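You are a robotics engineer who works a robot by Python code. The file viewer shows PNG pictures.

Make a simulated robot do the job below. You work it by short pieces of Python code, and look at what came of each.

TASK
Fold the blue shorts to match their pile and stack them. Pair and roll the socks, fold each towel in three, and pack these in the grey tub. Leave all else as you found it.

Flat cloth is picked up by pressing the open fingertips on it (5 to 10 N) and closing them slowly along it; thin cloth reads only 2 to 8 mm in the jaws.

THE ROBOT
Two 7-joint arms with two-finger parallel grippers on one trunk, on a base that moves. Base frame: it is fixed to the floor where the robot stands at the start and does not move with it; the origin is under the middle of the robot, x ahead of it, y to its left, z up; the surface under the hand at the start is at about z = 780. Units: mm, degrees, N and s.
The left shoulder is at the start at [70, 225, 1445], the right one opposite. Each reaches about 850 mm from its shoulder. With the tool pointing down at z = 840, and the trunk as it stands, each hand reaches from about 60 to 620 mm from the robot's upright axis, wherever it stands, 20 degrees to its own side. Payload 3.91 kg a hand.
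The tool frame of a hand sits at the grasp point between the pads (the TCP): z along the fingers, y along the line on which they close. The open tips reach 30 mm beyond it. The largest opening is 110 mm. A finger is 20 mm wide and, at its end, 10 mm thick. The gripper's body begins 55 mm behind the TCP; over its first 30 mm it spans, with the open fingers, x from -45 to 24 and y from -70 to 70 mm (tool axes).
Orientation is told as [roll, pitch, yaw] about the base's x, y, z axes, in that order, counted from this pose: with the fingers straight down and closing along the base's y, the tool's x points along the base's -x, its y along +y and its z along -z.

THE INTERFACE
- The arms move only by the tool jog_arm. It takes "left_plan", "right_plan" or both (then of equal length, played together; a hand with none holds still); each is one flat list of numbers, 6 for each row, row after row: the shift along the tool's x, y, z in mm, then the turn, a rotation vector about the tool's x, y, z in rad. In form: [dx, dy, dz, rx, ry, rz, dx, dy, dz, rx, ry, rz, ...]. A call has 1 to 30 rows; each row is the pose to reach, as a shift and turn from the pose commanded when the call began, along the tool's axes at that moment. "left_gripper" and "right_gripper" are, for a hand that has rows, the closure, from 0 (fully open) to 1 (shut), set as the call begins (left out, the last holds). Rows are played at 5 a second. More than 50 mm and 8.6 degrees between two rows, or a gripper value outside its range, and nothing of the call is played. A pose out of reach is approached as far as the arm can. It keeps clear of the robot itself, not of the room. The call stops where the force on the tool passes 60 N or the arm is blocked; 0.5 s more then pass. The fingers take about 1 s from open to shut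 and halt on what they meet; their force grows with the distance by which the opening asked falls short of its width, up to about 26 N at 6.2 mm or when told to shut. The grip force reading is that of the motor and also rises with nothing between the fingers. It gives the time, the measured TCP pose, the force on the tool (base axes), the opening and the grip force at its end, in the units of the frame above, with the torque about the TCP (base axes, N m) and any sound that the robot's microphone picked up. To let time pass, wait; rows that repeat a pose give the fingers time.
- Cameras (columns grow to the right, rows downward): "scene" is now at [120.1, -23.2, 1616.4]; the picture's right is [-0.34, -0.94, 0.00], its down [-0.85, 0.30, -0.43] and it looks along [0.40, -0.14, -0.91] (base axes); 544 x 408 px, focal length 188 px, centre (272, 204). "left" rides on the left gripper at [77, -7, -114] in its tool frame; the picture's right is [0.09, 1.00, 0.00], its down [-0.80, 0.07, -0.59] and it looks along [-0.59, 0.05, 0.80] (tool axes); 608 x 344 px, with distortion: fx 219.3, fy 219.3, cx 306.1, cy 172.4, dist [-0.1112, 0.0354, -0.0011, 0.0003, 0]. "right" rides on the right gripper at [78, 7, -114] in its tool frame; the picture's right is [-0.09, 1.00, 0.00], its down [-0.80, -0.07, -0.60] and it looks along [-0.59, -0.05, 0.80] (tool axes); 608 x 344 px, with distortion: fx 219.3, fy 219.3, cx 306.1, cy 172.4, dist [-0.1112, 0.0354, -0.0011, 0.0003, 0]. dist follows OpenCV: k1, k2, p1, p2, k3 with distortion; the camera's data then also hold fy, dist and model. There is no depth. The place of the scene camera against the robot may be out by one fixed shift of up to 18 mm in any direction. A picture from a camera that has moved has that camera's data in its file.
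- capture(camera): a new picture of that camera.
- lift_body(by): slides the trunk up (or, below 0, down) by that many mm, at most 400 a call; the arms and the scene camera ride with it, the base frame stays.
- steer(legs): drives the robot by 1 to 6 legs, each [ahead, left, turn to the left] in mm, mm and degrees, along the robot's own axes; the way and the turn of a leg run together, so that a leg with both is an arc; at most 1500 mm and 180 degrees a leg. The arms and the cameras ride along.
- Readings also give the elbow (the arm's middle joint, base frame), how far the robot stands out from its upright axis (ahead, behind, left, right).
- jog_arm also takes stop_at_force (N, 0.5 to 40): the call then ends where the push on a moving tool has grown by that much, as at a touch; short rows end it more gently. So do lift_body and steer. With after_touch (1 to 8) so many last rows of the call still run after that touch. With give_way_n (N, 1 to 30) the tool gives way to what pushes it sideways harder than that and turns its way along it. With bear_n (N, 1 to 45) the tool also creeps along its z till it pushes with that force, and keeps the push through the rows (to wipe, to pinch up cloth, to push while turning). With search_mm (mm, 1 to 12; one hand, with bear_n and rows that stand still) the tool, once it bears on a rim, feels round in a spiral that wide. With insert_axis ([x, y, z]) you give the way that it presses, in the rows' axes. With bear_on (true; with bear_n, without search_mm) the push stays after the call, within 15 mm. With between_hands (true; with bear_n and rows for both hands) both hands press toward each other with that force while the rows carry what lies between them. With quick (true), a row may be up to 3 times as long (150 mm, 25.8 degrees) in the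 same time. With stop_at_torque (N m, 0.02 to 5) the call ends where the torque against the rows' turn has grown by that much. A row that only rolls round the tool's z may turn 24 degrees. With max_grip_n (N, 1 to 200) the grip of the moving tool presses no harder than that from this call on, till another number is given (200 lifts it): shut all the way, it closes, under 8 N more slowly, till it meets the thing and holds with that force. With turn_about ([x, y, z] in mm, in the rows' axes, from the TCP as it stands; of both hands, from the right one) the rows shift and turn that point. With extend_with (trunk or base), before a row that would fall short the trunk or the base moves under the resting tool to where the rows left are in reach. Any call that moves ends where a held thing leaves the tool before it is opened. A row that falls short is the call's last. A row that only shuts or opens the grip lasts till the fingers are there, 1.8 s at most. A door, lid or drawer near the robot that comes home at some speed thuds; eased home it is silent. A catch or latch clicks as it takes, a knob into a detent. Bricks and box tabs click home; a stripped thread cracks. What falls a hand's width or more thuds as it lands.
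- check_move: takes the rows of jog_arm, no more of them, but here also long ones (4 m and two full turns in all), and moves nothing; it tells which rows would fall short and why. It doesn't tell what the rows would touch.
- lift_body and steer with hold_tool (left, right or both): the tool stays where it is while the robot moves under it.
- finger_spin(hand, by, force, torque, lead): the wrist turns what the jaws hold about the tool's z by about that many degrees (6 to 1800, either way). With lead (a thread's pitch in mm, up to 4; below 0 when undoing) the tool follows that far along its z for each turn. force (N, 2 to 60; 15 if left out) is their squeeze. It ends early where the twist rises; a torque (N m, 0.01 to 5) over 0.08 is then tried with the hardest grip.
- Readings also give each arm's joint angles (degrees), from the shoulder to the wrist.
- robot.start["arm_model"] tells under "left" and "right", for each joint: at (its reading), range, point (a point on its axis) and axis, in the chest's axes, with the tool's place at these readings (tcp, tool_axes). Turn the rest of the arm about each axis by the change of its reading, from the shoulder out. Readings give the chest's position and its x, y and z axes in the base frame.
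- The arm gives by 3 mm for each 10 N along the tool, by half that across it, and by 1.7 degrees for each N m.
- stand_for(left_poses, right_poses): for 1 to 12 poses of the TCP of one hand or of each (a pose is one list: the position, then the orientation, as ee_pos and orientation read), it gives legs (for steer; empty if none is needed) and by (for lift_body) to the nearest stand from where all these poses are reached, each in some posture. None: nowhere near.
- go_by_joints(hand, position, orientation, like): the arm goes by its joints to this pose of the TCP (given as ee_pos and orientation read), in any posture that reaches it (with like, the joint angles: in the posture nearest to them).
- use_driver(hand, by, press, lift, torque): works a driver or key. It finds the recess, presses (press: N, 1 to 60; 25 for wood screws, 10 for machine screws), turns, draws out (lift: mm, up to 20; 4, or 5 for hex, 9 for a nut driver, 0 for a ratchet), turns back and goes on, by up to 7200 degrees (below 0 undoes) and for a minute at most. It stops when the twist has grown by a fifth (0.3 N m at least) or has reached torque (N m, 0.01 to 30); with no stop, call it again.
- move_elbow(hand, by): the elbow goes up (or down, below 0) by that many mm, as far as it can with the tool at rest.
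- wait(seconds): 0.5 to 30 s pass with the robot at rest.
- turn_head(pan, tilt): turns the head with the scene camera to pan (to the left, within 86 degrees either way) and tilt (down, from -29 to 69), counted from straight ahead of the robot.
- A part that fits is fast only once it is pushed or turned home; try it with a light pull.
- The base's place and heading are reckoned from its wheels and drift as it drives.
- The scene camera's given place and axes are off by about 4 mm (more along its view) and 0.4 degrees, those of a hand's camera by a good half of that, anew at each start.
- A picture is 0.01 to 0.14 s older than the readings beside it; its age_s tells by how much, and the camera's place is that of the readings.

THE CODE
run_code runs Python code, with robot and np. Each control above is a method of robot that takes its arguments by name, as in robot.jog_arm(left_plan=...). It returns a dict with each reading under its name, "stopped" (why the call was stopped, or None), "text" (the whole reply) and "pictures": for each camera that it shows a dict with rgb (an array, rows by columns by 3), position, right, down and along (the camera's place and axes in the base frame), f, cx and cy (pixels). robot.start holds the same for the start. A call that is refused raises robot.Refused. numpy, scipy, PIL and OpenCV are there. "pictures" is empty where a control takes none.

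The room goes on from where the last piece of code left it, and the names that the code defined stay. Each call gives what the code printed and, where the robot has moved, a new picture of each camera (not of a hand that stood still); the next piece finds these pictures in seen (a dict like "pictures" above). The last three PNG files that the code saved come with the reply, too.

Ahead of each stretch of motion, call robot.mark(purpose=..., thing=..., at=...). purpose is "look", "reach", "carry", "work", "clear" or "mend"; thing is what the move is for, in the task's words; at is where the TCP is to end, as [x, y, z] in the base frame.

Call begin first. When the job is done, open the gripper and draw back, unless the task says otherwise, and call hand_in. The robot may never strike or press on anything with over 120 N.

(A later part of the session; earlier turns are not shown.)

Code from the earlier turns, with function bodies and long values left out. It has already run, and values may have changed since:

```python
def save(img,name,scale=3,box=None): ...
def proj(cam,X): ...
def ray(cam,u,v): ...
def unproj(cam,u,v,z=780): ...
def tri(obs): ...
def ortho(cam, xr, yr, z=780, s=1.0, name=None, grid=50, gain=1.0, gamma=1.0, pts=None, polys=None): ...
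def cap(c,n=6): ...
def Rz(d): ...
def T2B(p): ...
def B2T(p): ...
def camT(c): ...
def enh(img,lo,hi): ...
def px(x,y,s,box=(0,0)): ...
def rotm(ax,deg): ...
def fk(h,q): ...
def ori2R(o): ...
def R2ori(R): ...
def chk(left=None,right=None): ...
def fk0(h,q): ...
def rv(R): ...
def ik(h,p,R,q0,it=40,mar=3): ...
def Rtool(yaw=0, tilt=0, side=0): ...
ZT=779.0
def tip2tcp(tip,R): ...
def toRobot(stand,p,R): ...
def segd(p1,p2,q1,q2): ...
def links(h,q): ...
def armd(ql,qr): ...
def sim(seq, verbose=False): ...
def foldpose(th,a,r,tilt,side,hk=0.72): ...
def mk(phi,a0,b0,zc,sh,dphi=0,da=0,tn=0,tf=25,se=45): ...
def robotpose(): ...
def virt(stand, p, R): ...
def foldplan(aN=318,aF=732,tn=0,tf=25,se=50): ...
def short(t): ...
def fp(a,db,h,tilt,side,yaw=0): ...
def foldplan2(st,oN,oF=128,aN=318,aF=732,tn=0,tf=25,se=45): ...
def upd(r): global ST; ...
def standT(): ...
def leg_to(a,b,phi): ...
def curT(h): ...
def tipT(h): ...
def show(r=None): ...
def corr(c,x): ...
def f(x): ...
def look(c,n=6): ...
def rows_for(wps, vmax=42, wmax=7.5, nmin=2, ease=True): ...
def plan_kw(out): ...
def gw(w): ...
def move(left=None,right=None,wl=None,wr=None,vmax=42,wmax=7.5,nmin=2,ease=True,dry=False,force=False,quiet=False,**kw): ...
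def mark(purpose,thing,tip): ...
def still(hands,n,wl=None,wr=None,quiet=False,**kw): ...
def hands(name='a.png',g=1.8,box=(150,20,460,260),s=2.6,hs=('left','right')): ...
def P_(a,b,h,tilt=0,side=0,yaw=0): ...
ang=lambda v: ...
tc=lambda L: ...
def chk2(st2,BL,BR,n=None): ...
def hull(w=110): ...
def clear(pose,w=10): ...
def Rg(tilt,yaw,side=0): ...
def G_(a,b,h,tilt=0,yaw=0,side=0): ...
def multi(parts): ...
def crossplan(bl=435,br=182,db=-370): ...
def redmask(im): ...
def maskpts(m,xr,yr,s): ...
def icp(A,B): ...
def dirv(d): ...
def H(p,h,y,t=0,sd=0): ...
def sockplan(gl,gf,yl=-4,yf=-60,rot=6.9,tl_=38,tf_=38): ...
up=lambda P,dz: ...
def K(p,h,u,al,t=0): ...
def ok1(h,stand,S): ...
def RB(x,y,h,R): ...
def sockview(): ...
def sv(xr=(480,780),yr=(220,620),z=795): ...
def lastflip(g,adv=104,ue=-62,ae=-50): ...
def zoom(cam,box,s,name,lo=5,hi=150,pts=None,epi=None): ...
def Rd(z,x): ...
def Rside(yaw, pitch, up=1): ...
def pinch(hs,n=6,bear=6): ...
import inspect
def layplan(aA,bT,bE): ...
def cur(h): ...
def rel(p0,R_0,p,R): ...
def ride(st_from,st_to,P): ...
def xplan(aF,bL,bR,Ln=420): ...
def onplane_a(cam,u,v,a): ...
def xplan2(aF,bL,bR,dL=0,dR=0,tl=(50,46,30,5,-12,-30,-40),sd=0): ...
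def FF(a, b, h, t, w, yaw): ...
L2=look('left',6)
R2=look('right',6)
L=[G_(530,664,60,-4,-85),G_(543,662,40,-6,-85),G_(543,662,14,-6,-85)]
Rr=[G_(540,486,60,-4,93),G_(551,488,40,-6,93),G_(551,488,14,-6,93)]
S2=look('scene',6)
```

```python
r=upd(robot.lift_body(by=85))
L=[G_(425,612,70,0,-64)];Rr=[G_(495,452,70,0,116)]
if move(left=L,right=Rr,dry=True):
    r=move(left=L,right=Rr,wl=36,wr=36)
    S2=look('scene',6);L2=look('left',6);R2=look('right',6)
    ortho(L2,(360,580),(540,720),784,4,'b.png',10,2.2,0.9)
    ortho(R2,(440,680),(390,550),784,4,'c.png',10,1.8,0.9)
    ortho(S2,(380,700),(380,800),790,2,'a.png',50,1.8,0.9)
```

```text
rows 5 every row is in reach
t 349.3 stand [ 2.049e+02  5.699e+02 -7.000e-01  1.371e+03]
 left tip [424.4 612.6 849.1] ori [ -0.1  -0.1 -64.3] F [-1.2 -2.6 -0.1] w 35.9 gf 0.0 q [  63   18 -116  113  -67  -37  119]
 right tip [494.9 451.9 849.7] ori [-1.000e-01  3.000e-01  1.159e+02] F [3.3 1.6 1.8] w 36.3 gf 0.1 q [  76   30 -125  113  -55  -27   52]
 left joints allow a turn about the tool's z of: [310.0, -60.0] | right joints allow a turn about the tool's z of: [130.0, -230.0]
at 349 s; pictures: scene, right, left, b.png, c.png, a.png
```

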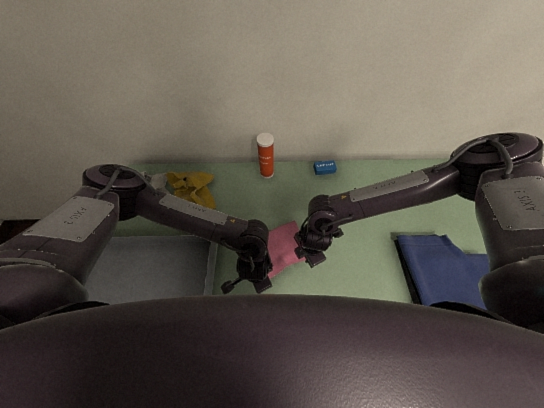

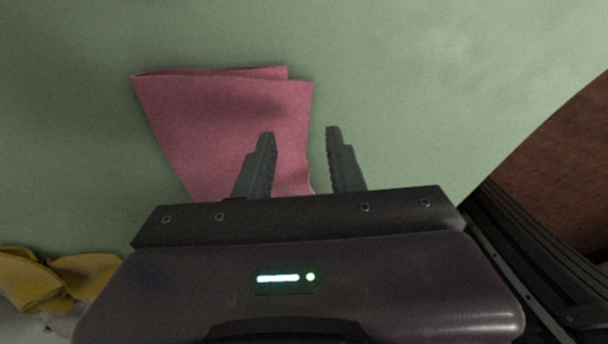

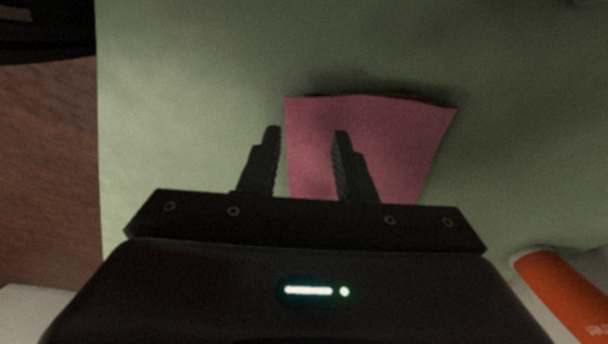

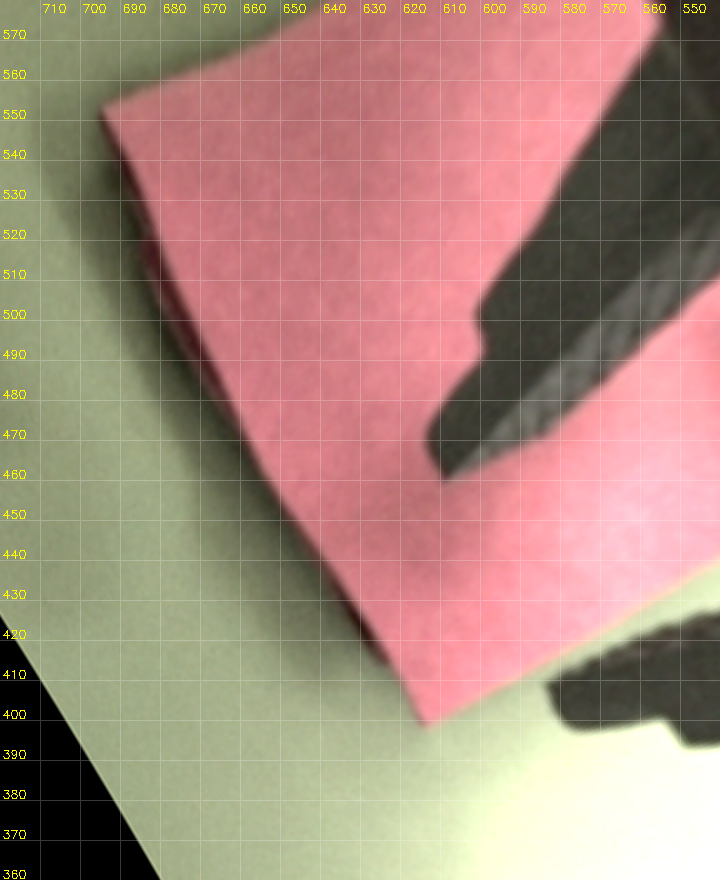

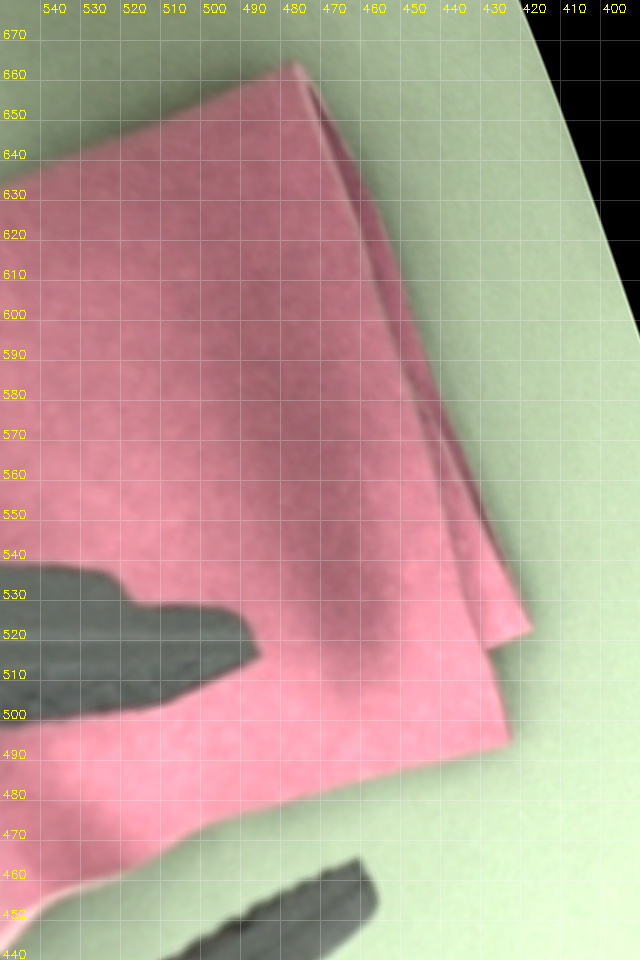

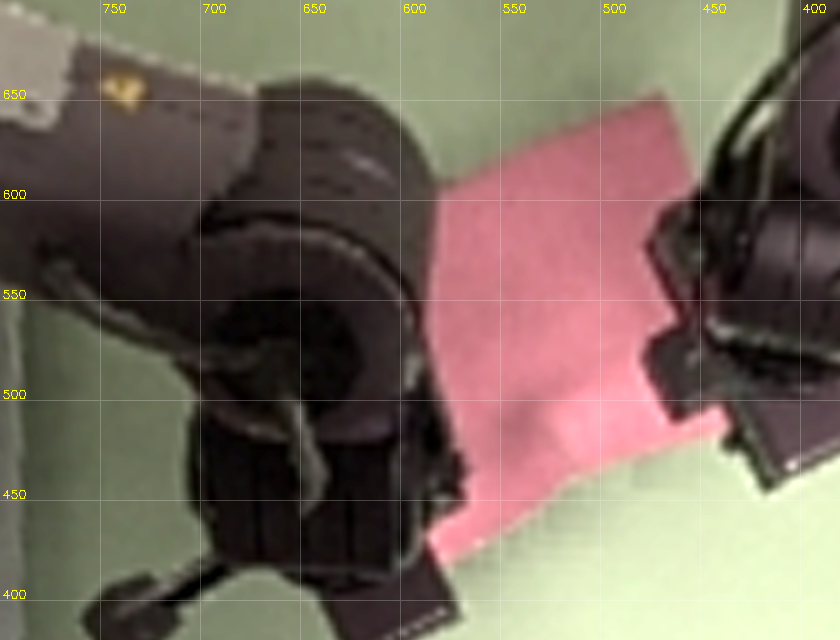

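```python
L=[H((412,606),50,-120),H((408,603),22,-151),H((408,603),9,-151)]
Rr=[H((497,445),50,165),H((498,438),22,196),H((498,438),9,196)]
P2L=[H((470,640),90,-160),H((600,680),135,-175),H((700,690),135,-180),H((590,690),20,-180)]
P2R=[H((540,440),90,192),H((620,460),135,184),H((700,470),135,180),H((590,470),20,180)]
move(left=L+P2L,right=Rr+P2R,dry=True)
Rr2=[H((497,445),50,60),H((498,438),22,16),H((498,438),9,16)]
P2R2=[H((540,440),90,12),H((620,460),135,4),H((700,470),135,0),H((590,470),20,0)]
move(left=L+P2L,right=Rr2+P2R2,dry=True)
```

```text
rows 36 every row is in reach
rows 39 every row is in reach
at 349 s; pictures: scene
```

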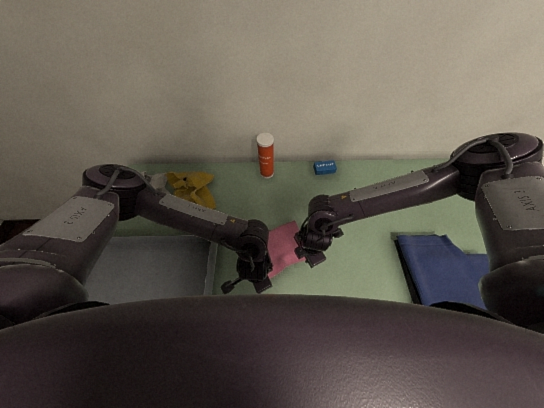

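```python
mark('mend','pink towel: re-lay the top flap',[408,603,785])
r=move(left=L[:2],right=Rr2[:2],wl=34,wr=34,quiet=True,wmax=8.2)
hands('b.png',box=(180,40,430,220),s=3.3,g=2.0)
r=move(left=L[2:],right=Rr2[2:],quiet=True,vmax=20)
r=pinch(['left','right'],n=5,bear=6)
hands('a.png',box=(180,40,430,220),s=3.3,g=2.0)
```

```text
t 361.1 stand [ 2.0490e+02  5.6990e+02 -7.0000e-01  1.3707e+03]
 left tip [407.8 603.1 783.4] ori [ 3.000e-01  1.000e-01 -1.513e+02] F [ 0.1 -2.8  5.6] w 5.3 gf 3.9 q [  62   10 -128  102  -52  -36   29]
 right tip [497.6 437.8 783.7] ori [-0.2  0.3 15.7] F [-1.  -1.4  5.6] w 1.8 gf 2.7 q [  55   36 -110  100  -53  -34  132]
 left joints allow a turn about the tool's z of: [210.0, -350.0] | right joints allow a turn about the tool's z of: [220.0, -320.0]
at 361 s; pictures: scene, right, left, b.png, a.png
```

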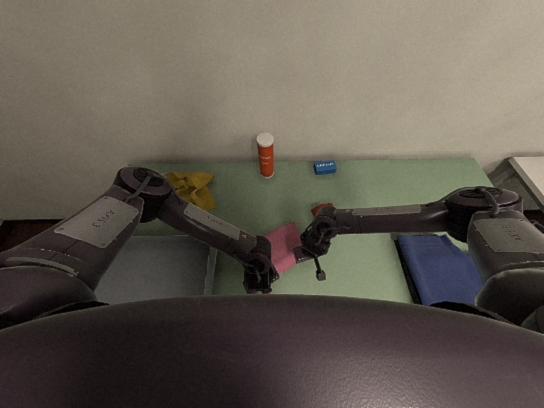

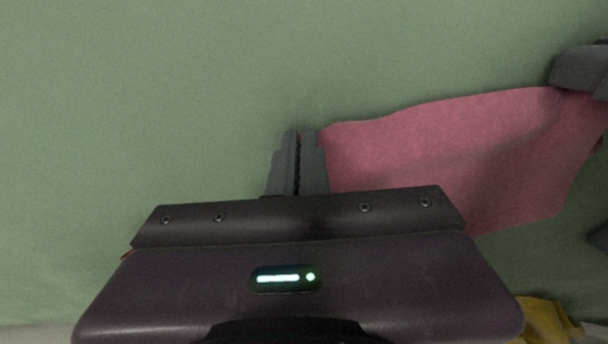

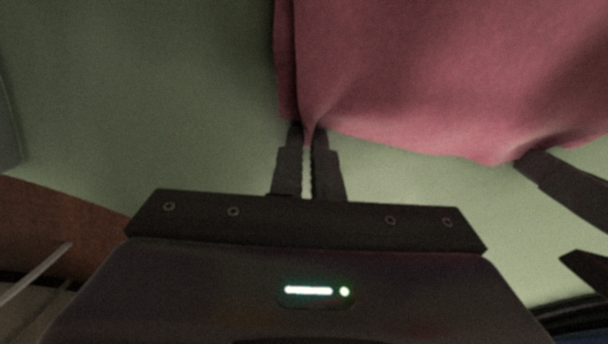

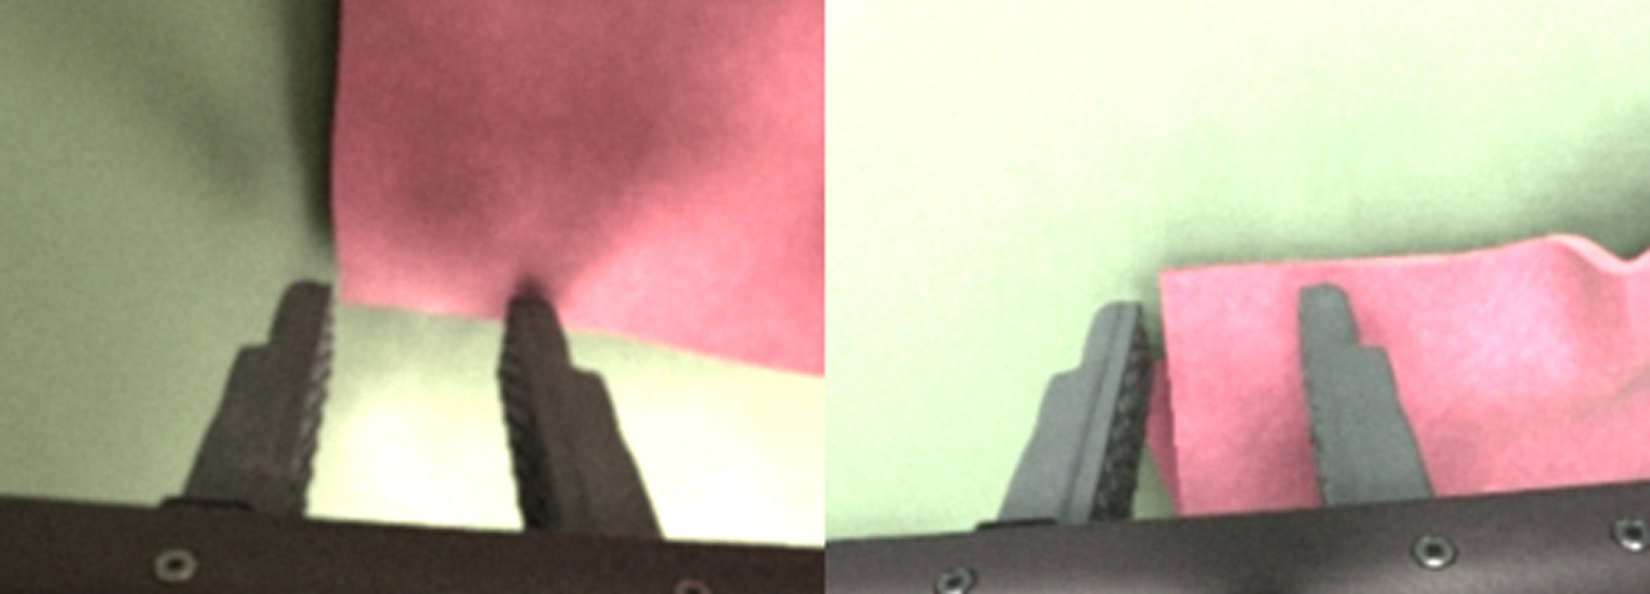

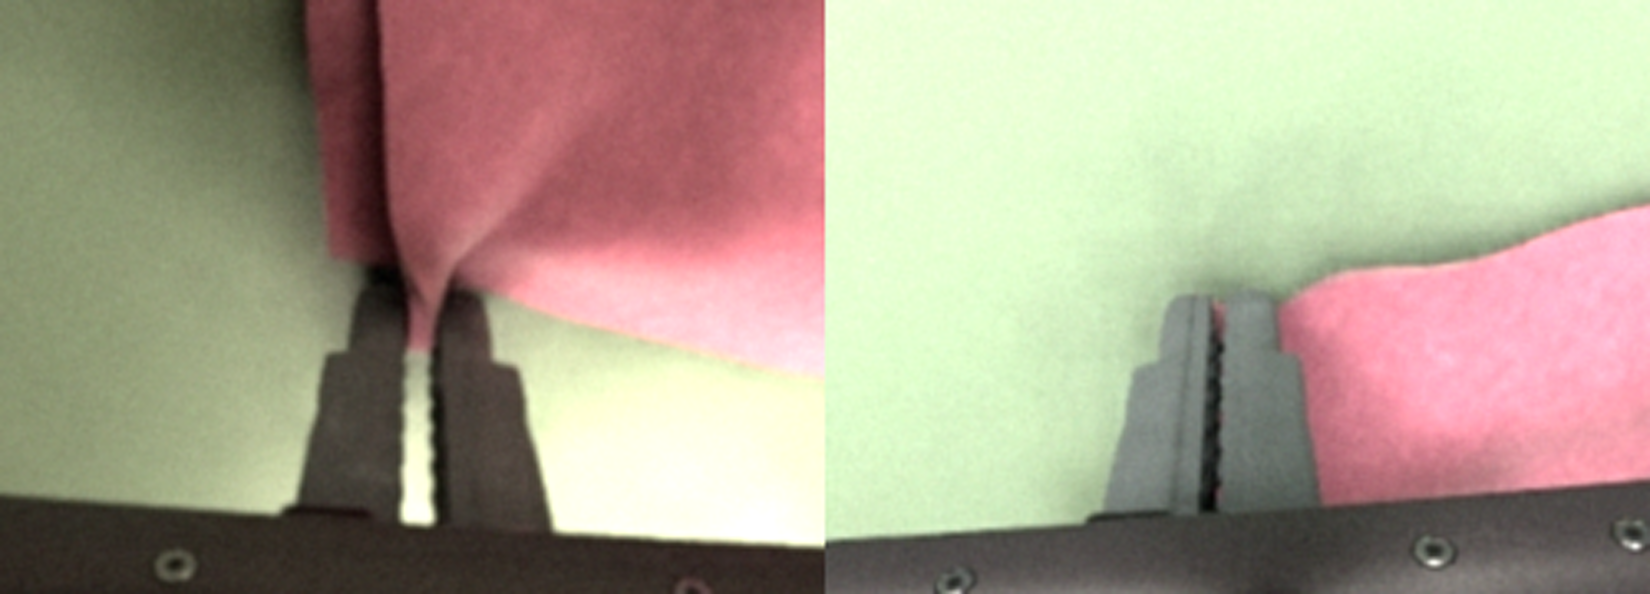

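```python
def pair(c,hd,h,half=95,t=0):
    e=np.array([-np.sin(np.radians(hd)),np.cos(np.radians(hd))]);c=np.array(c,float)
    return ([*(c+e*half),ZT+h],Rz(hd)@rotm([0,1,0],-t)@Rtool(-180)),([*(c-e*half),ZT+h],Rz(hd)@rotm([0,1,0],-t)@Rtool(0))
P=[pair((480,535),26,70),pair((560,570),22,135),pair((670,588),8,150,t=6),pair((785,584),-3,142,t=15)]
L=[p[0] for p in P];Rr=[p[1] for p in P]
if move(left=L,right=Rr,vmax=32,dry=True):
    r=move(left=L,right=Rr,vmax=32)
    S2=look('scene',6)
    ortho(S2,(450,900),(380,800),786,2,'a.png',50,1.8,0.9)
```

```text
rows 16 every row is in reach
t 362.0 stand [ 2.0490e+02  5.6990e+02 -7.0000e-01  1.3705e+03] STOPPED: stopped in row 3 (right hand): the held thing left the tool; the commanded pose is now the measured one
 left tip [433.3 618.3 836.7] ori [ 1.000e-01 -4.000e-01 -1.533e+02] F [-0.2 -3.2 -1.9] w 5.1 gf 3.6 q [  69   16 -124  112  -59  -33   30]
 right tip [517.  447.8 838. ] ori [ 0.1 -0.2 25.2] F [ 1.3  0.6 -2.5] w 0.9 gf 0.0 q [  61   37 -107  107  -62  -32  130]
 left joints allow a turn about the tool's z of: [220.0, -160.0] | right joints allow a turn about the tool's z of: [50.0, -320.0] | stopped in row 3 (right hand): the held thing left the tool; the commanded pose is now the measured one
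at 362 s; pictures: scene, right, left, a.png
```

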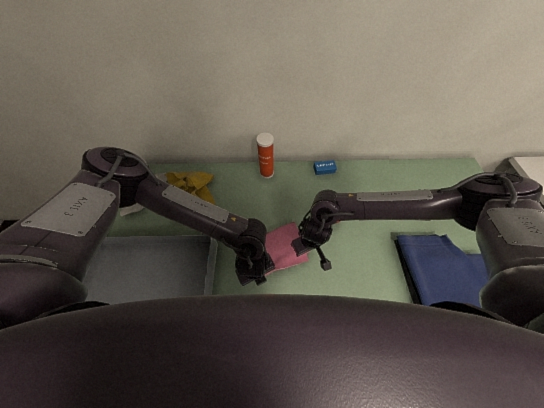

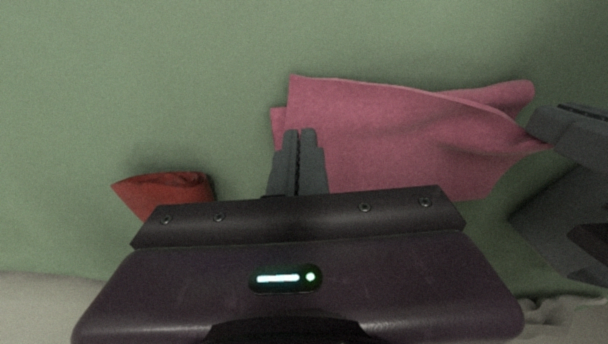

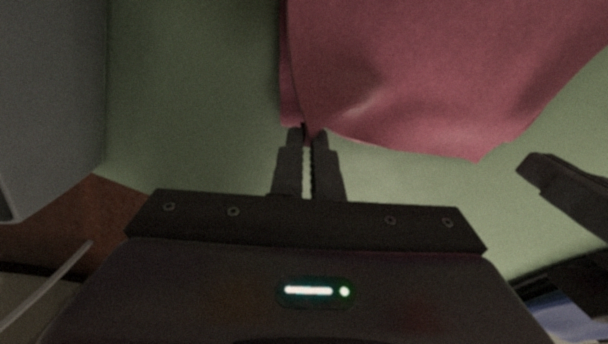

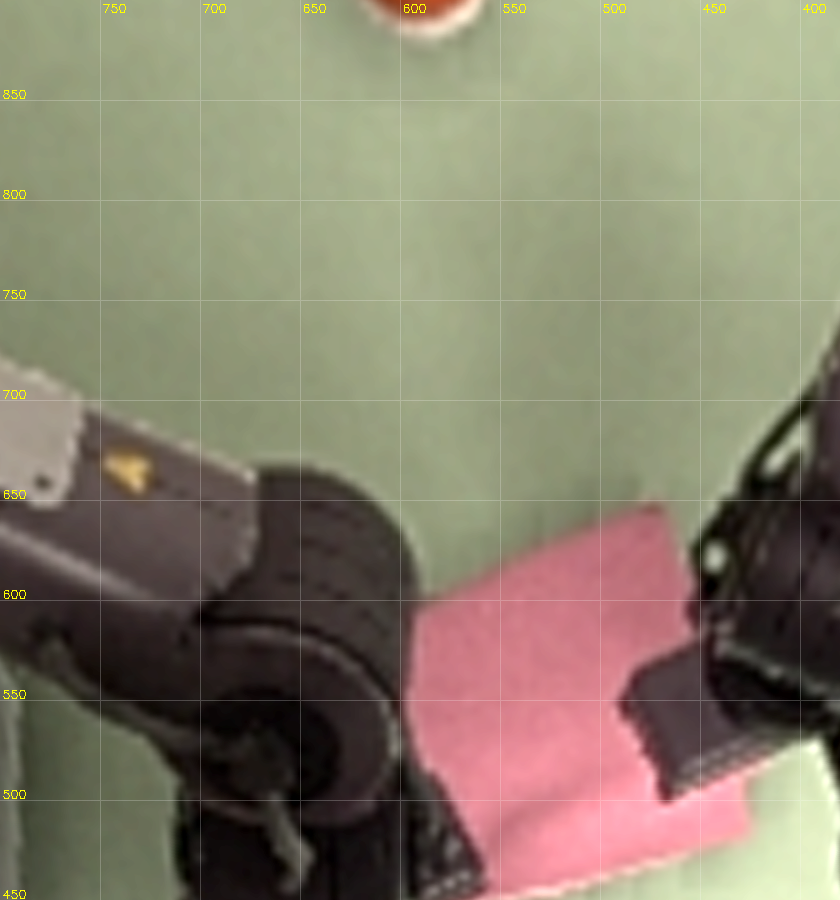

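```python
print(r['text']);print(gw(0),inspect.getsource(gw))
R2=look('right',6)
ortho(R2,(440,600),(390,550),784,5,'c.png',10,1.8,0.9)
```

```text
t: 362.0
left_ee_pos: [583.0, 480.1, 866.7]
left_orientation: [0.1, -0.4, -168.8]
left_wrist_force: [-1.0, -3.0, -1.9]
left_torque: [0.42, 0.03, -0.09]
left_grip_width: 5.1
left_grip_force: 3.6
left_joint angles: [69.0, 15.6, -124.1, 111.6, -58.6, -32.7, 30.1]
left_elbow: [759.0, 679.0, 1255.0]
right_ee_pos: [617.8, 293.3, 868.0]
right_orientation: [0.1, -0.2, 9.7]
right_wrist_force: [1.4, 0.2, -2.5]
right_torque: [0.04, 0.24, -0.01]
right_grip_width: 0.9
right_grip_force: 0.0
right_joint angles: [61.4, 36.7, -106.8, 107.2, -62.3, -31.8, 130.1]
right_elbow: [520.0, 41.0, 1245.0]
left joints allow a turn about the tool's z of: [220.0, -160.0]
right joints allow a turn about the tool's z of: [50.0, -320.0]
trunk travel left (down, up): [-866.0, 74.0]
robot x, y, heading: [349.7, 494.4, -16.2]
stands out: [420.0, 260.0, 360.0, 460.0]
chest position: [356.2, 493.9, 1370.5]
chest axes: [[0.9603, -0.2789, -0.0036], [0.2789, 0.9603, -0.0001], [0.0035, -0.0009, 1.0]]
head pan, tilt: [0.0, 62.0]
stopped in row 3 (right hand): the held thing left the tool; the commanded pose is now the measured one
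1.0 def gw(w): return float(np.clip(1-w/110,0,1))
at 362 s; pictures: c.png
```

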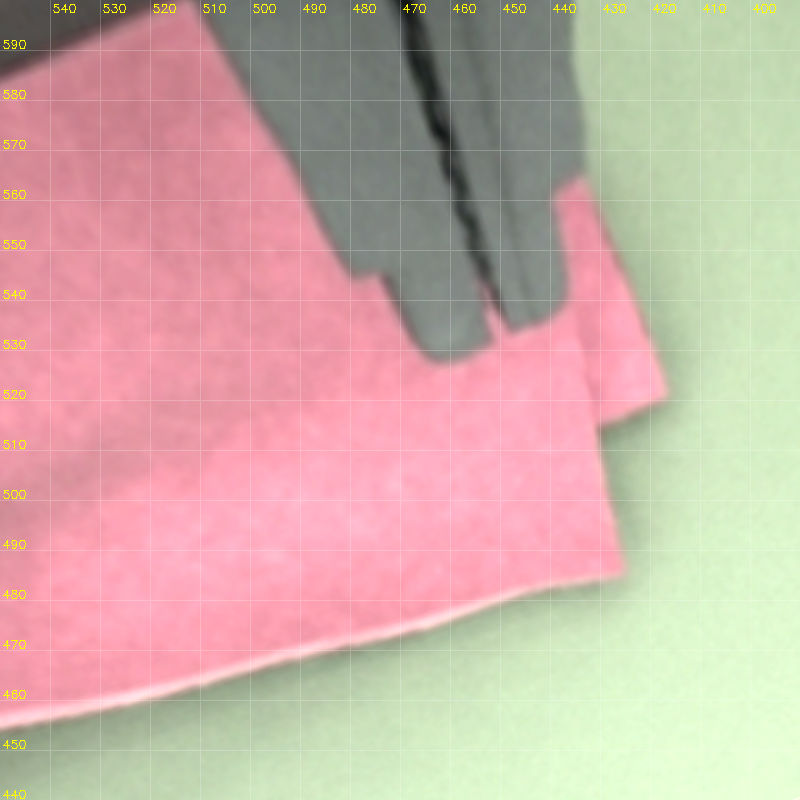

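```python
r=move(right=[H((497,444),35,14),H((494,443),8,12)],wr=38,quiet=True,vmax=18,max_grip_n=200)
still(['right'],3,bear_n=6,quiet=True)
r=still(['right'],8,wr=0,bear_n=6,max_grip_n=200)
hands('a.png',box=(180,40,430,220),s=3.3,g=2.0)
```

```text
t 366.9 stand [ 2.0490e+02  5.6990e+02 -7.0000e-01  1.3706e+03]
 left tip [433.1 617.9 837.3] ori [   0.    -0.4 -153.3] F [ 0.8 -1.5 -0.8] w 5.1 gf 3.3 q [  69   16 -124  112  -59  -33   30]
 right tip [493.6 442.6 784.4] ori [ 0.2  0.1 12.1] F [-0.7  0.2  5.9] w 3.3 gf 25.9 q [  53   36 -108  101  -54  -36  135]
 right joints allow a turn about the tool's z of: [220.0, -330.0]
at 367 s; pictures: scene, right, a.png
```

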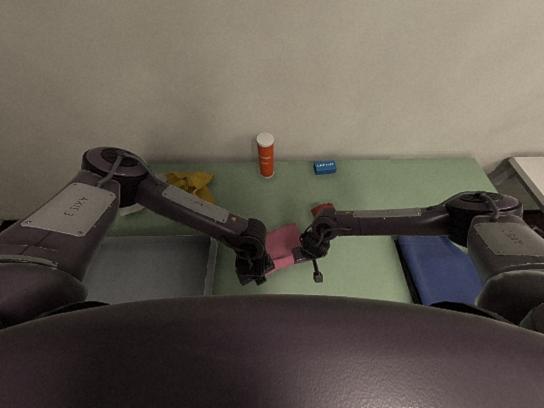

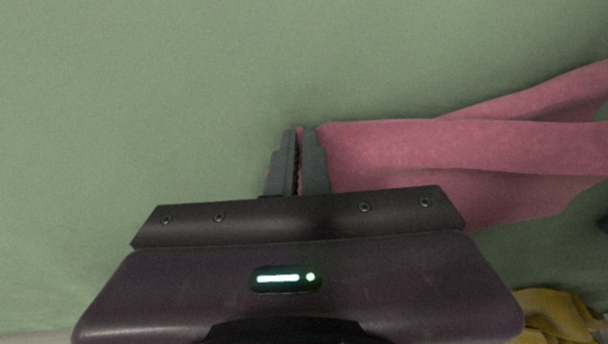

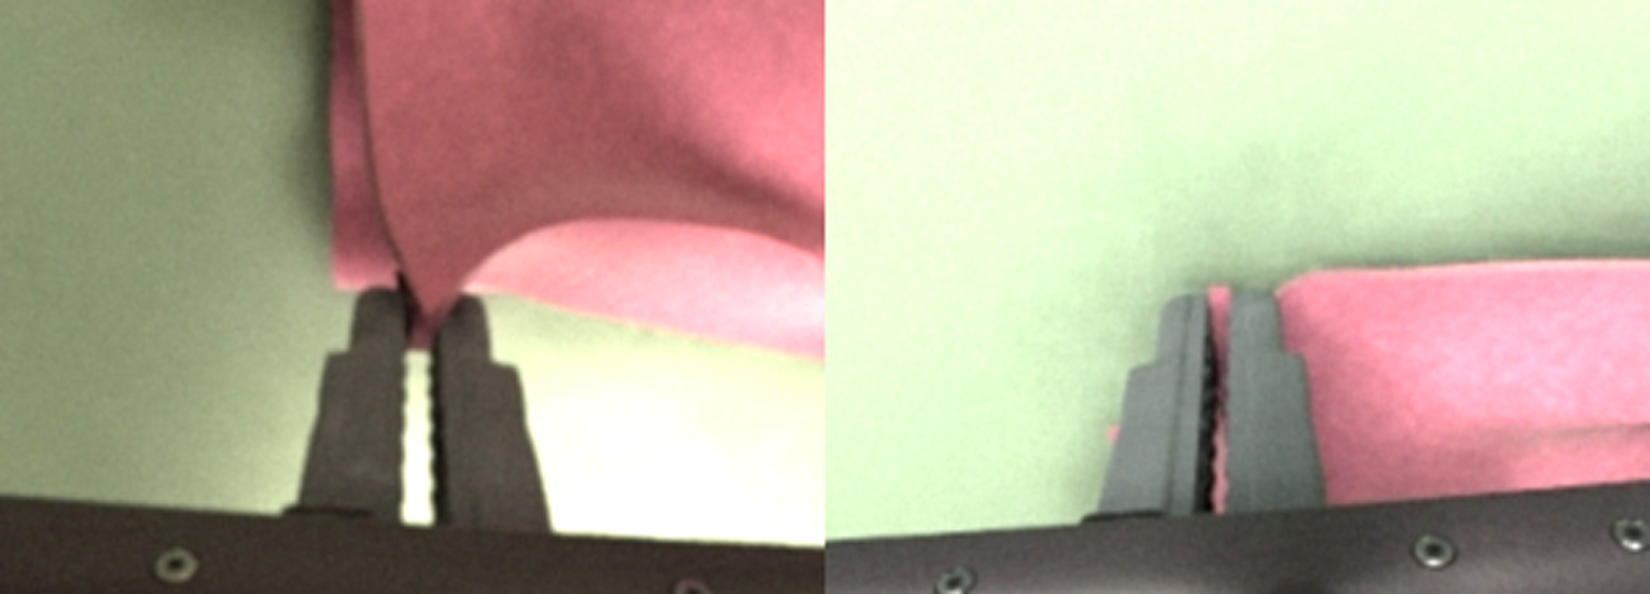

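```python
P=[pair((482,536),23,78,92),pair((560,570),20,135,92),pair((670,588),8,150,92,t=6),pair((780,584),-3,142,92,t=15)]
L=[p[0] for p in P];Rr=[p[1] for p in P]
r=move(left=L,right=Rr,vmax=30)
S2=look('scene',6)
ortho(S2,(450,900),(380,800),786,2,'a.png',50,1.8,0.9)
```

```text
t 371.3 stand [ 2.0490e+02  5.6990e+02 -7.0000e-01  1.3734e+03]
 left tip [784.3 675.3 920.5] ori [  0.2  15.  177.3] F [ 0.6  1.5 -1.3] w 4.8 gf 2.8 q [  89   21 -121   80  -50   -8  -32]
 right tip [774.7 491.  920.5] ori [ -0.4 -15.1  -2.9] F [-0.1 -0.4 -0.8] w 3.1 gf 25.6 q [ 75  19 -99  74 -64 -23 145]
 left joints allow a turn about the tool's z of: [150.0, -360.0] | right joints allow a turn about the tool's z of: [190.0, -340.0]
at 371 s; pictures: scene, right, left, a.png
```

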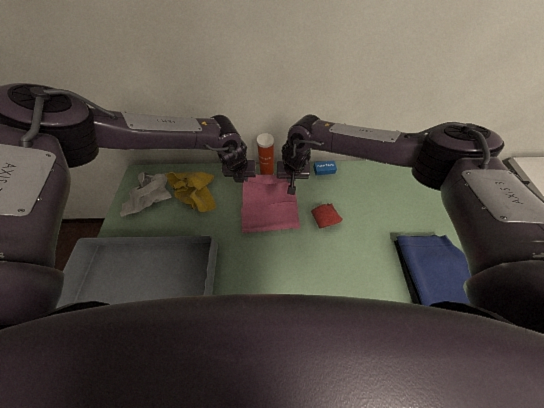

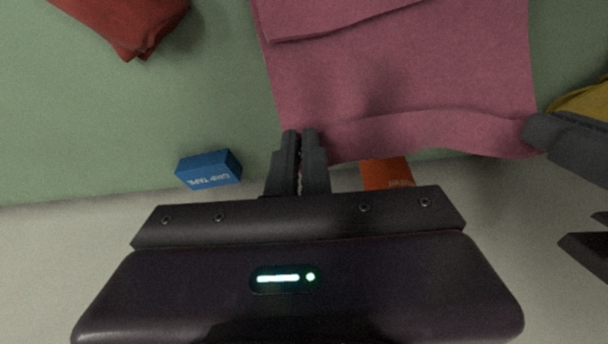

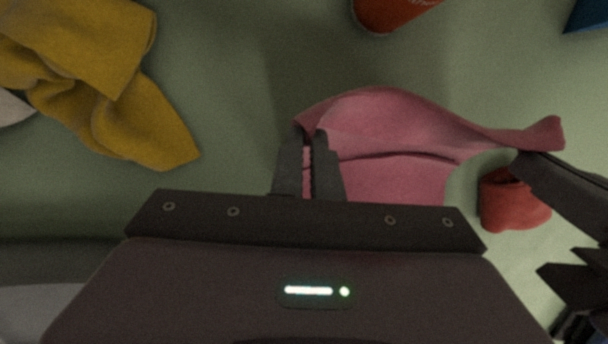

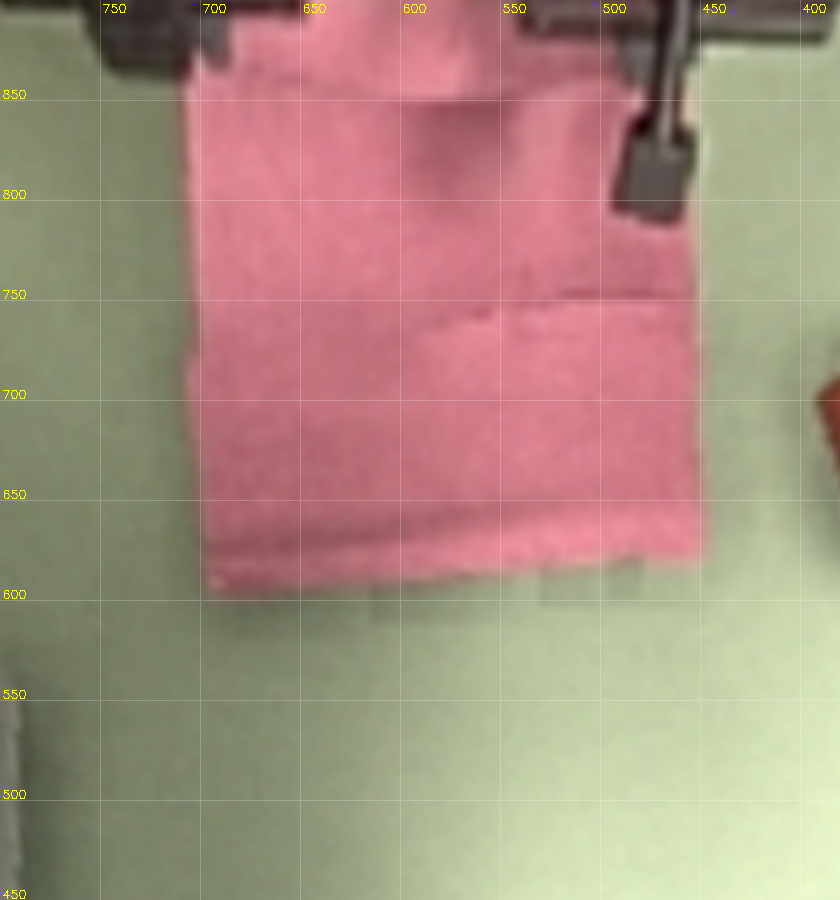

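```python
P=[pair((740,580),0,138,93,t=14),pair((692,577),3,112,93,t=12),pair((652,575),4.5,70,93,t=8),pair((624,573),4.6,27,94,t=3)]
L=[p[0] for p in P];Rr=[p[1] for p in P]
r=move(left=L,right=Rr,vmax=30,quiet=True)
S2=look('scene',4)
ortho(S2,(500,850),(380,800),790,2,'b.png',50,1.8,0.9)
hands('c.png',box=(60,0,550,220),s=1.7,g=1.8)
```

```text
at 373 s; pictures: scene, right, left, b.png, c.png
```

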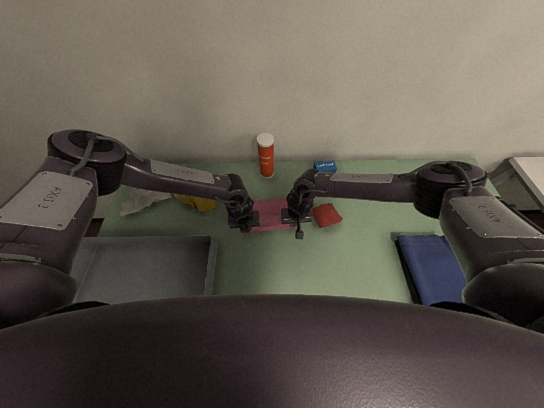

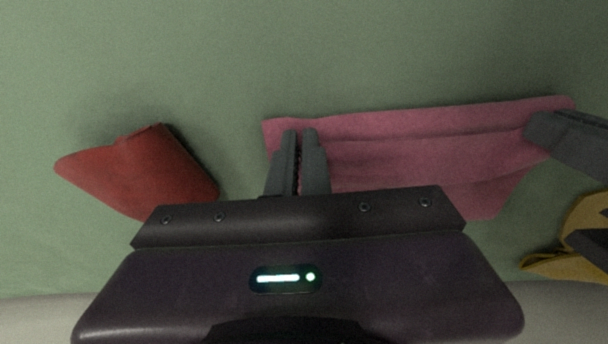

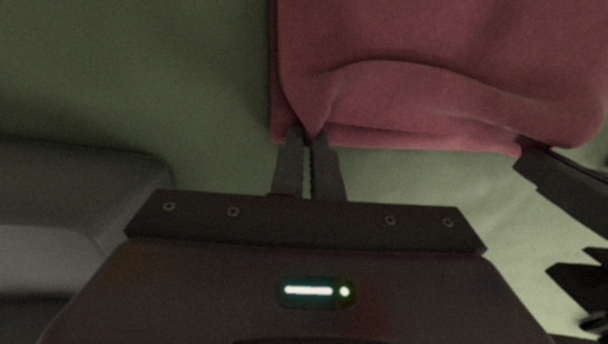

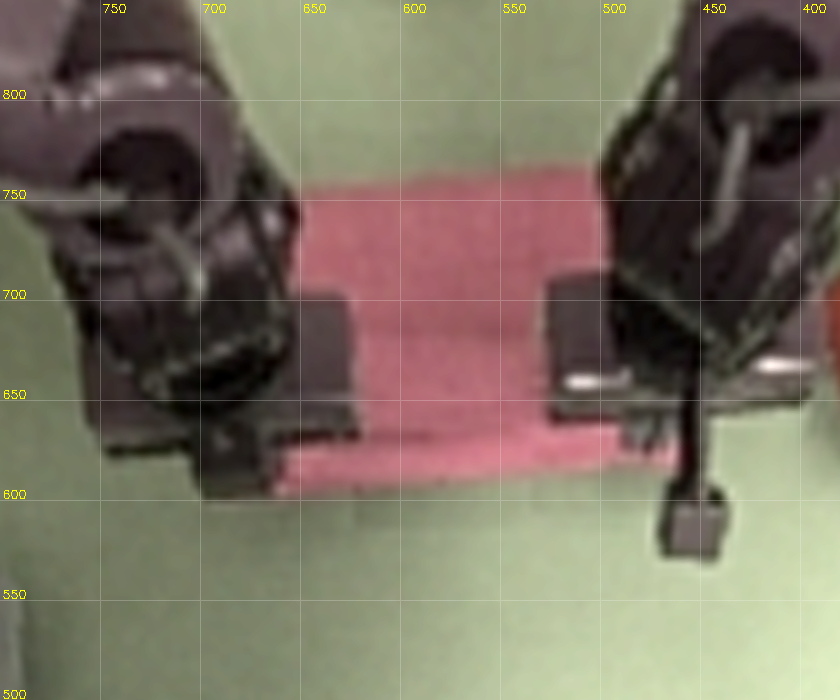

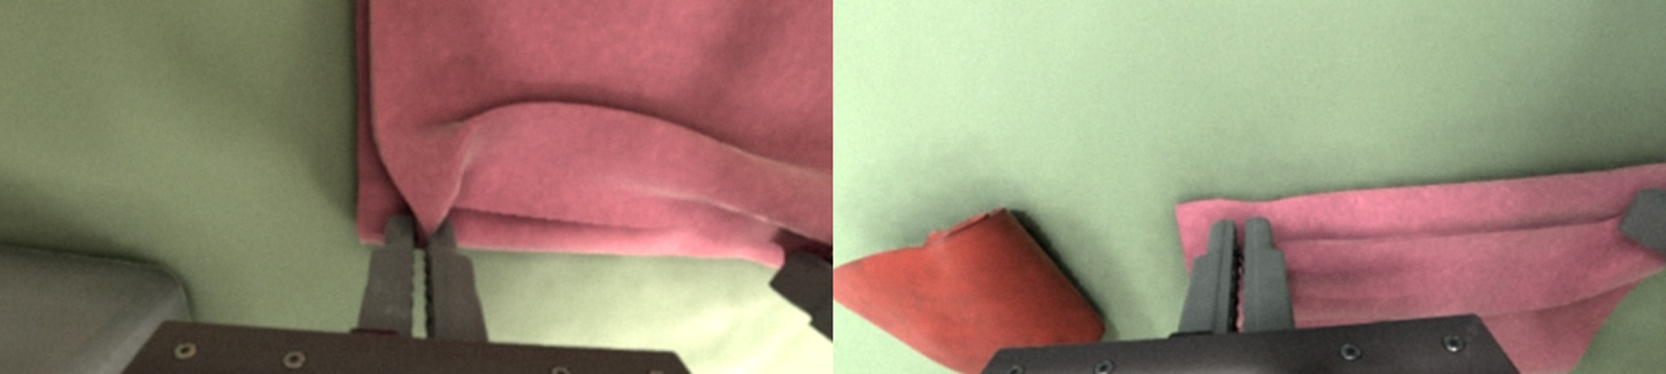

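```python
P=[pair((612,572),4.6,36,94,t=3),pair((600,571),4.6,27,95,t=3)]
r=move(left=[p[0] for p in P],right=[p[1] for p in P],vmax=14,quiet=True)
mark('clear','pink towel',[600,700,880])
still(['left','right'],1,wl=24,wr=24,quiet=True)
P=[pair((600,571),4.6,30,118,t=3),pair((600,575),4.6,90,150,t=3)]
r=move(left=[p[0] for p in P],right=[p[1] for p in P],vmax=22,max_grip_n=200)
S2=look('scene',6)
ortho(S2,(500,850),(380,800),790,2,'b.png',50,1.8,0.9)
hands('c.png',box=(60,0,550,220),s=1.7,g=1.8)
ortho(S2,(600,1010),(740,1320),795,2,'a.png',50,1.8,0.9)
```

```text
t 377.5 stand [ 2.0490e+02  5.6990e+02 -7.0000e-01  1.3712e+03]
 left tip [588.1 724.6 869.8] ori [   0.     2.7 -175.3] F [ 0.7 -1.4 -0.4] w 24.0 gf 0.1 q [  82   37 -123  107  -54  -19  -18]
 right tip [611.6 425.8 869. ] ori [-0.1 -3.   4.3] F [ 2.9 -0.  -2.2] w 24.2 gf 0.2 q [  69   37 -105  100  -64  -23  144]
 left joints allow a turn about the tool's z of: [160.0, -200.0] | right joints allow a turn about the tool's z of: [30.0, -330.0]
at 377 s; pictures: scene, right, left, b.png, c.png, a.png
```

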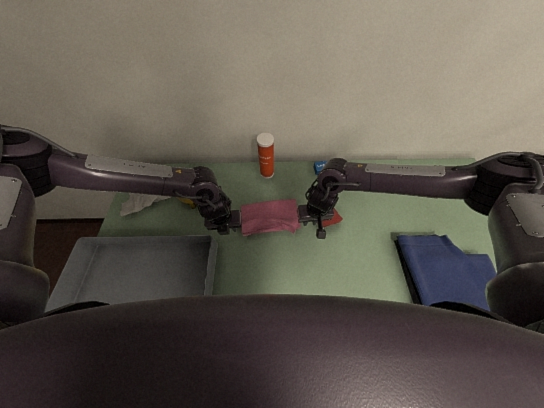

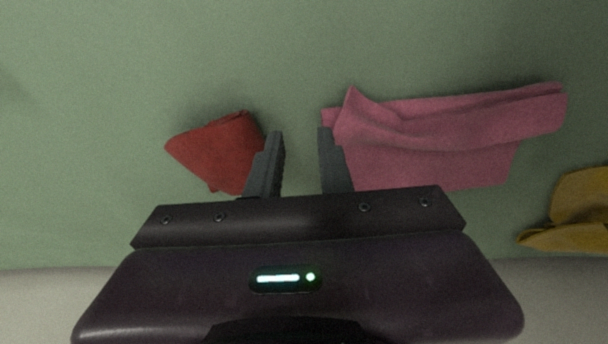

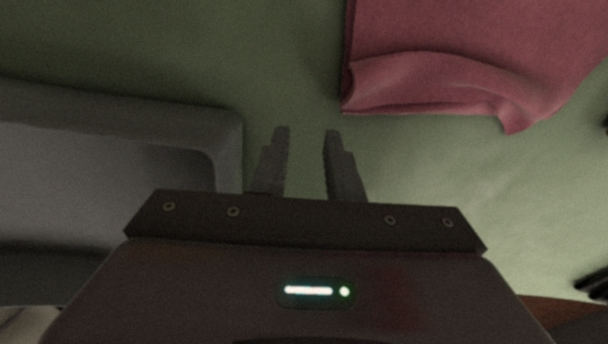

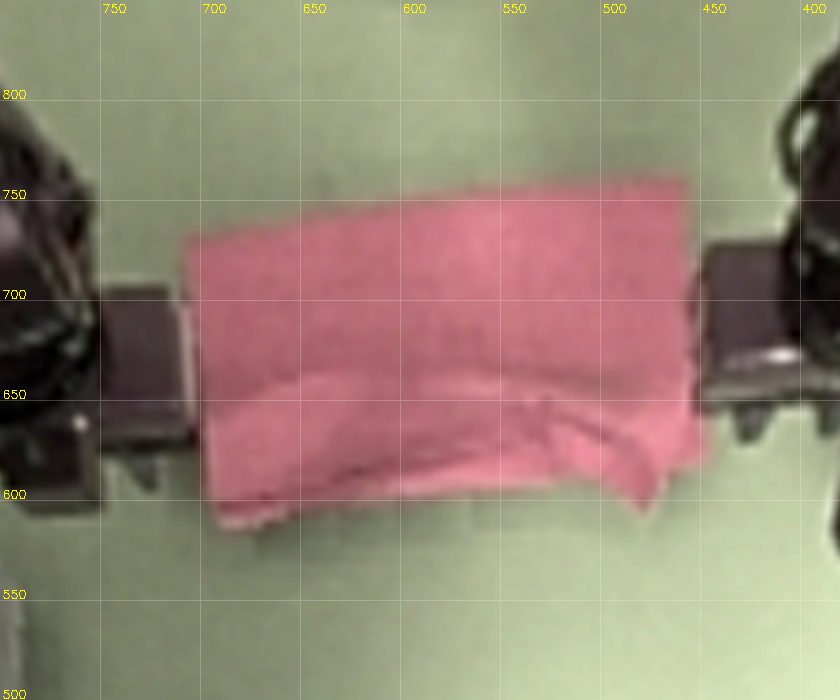

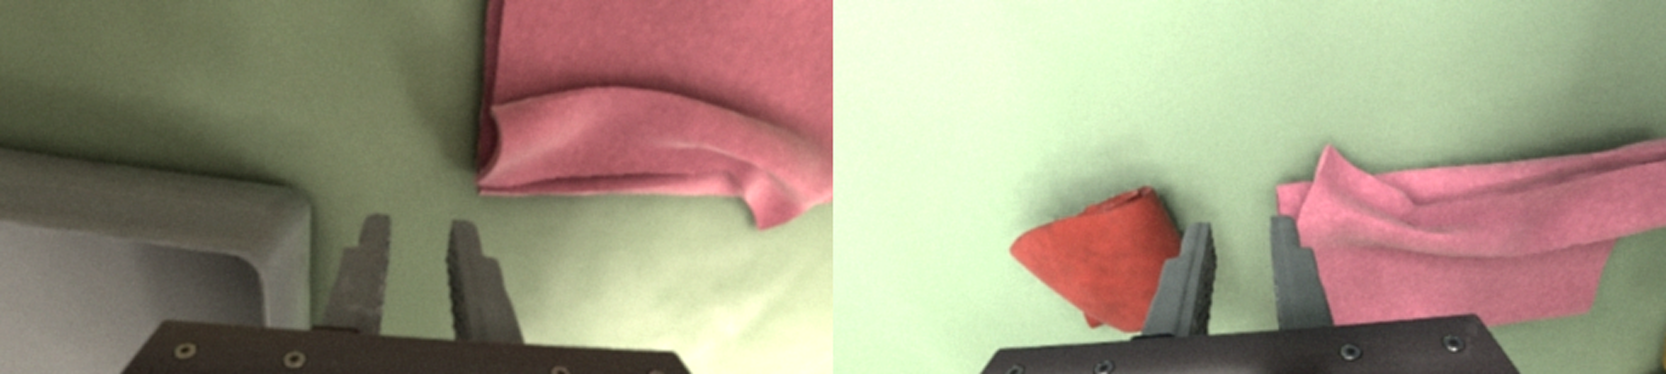

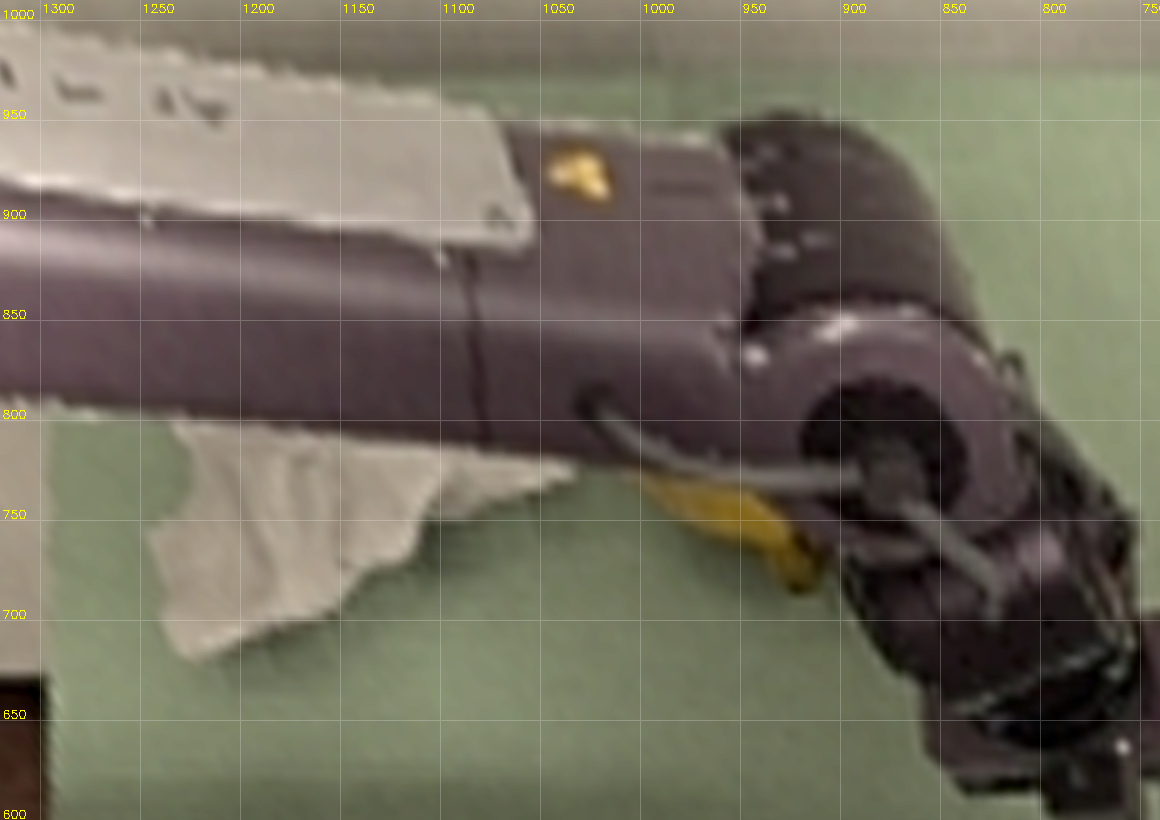

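```python
mark('reach','yellow towel corner',[725,825,790])
L=[([660,790,ZT+140],rotm([0,1,0],-12)@Rtool(-175)),([735,850,ZT+140],rotm([0,1,0],-20)@Rtool(-170))]
Rr=[([590,400,ZT+160],Rtool(25,10)),([560,380,ZT+230],Rtool(50,10))]
if move(left=L,right=Rr,dry=True):
    r=move(left=L,right=Rr,wl=40,wr=45)
    L2=look('left',8)
    ortho(L2,(650,980),(760,1160),790,2.8,'a.png',50,2.0,0.9)
    zoom(L2,(0,0,420,220),2.8,'b.png',lo=5,hi=120)
```

```text
rows 8 every row is in reach
t 379.5 stand [ 2.0490e+02  5.6990e+02 -7.0000e-01  1.3704e+03]
 left tip [736.2 850.2 920. ] ori [   3.6   19.8 -169.4] F [-0.9 -1.1 -1.6] w 39.8 gf 0.0 q [  89   55 -122   99  -42  -19  -40]
 right tip [ 560.2  379.  1008.2] ori [  0.2 -10.3  49.8] F [ 1.4 -0.5 -1.4] w 45.1 gf 0.0 q [  87   65 -103  132  -68  -14  103]
 left joints allow a turn about the tool's z of: [140.0, -230.0] | right joints allow a turn about the tool's z of: [70.0, -280.0]
at 379 s; pictures: scene, right, left, a.png, b.png
```

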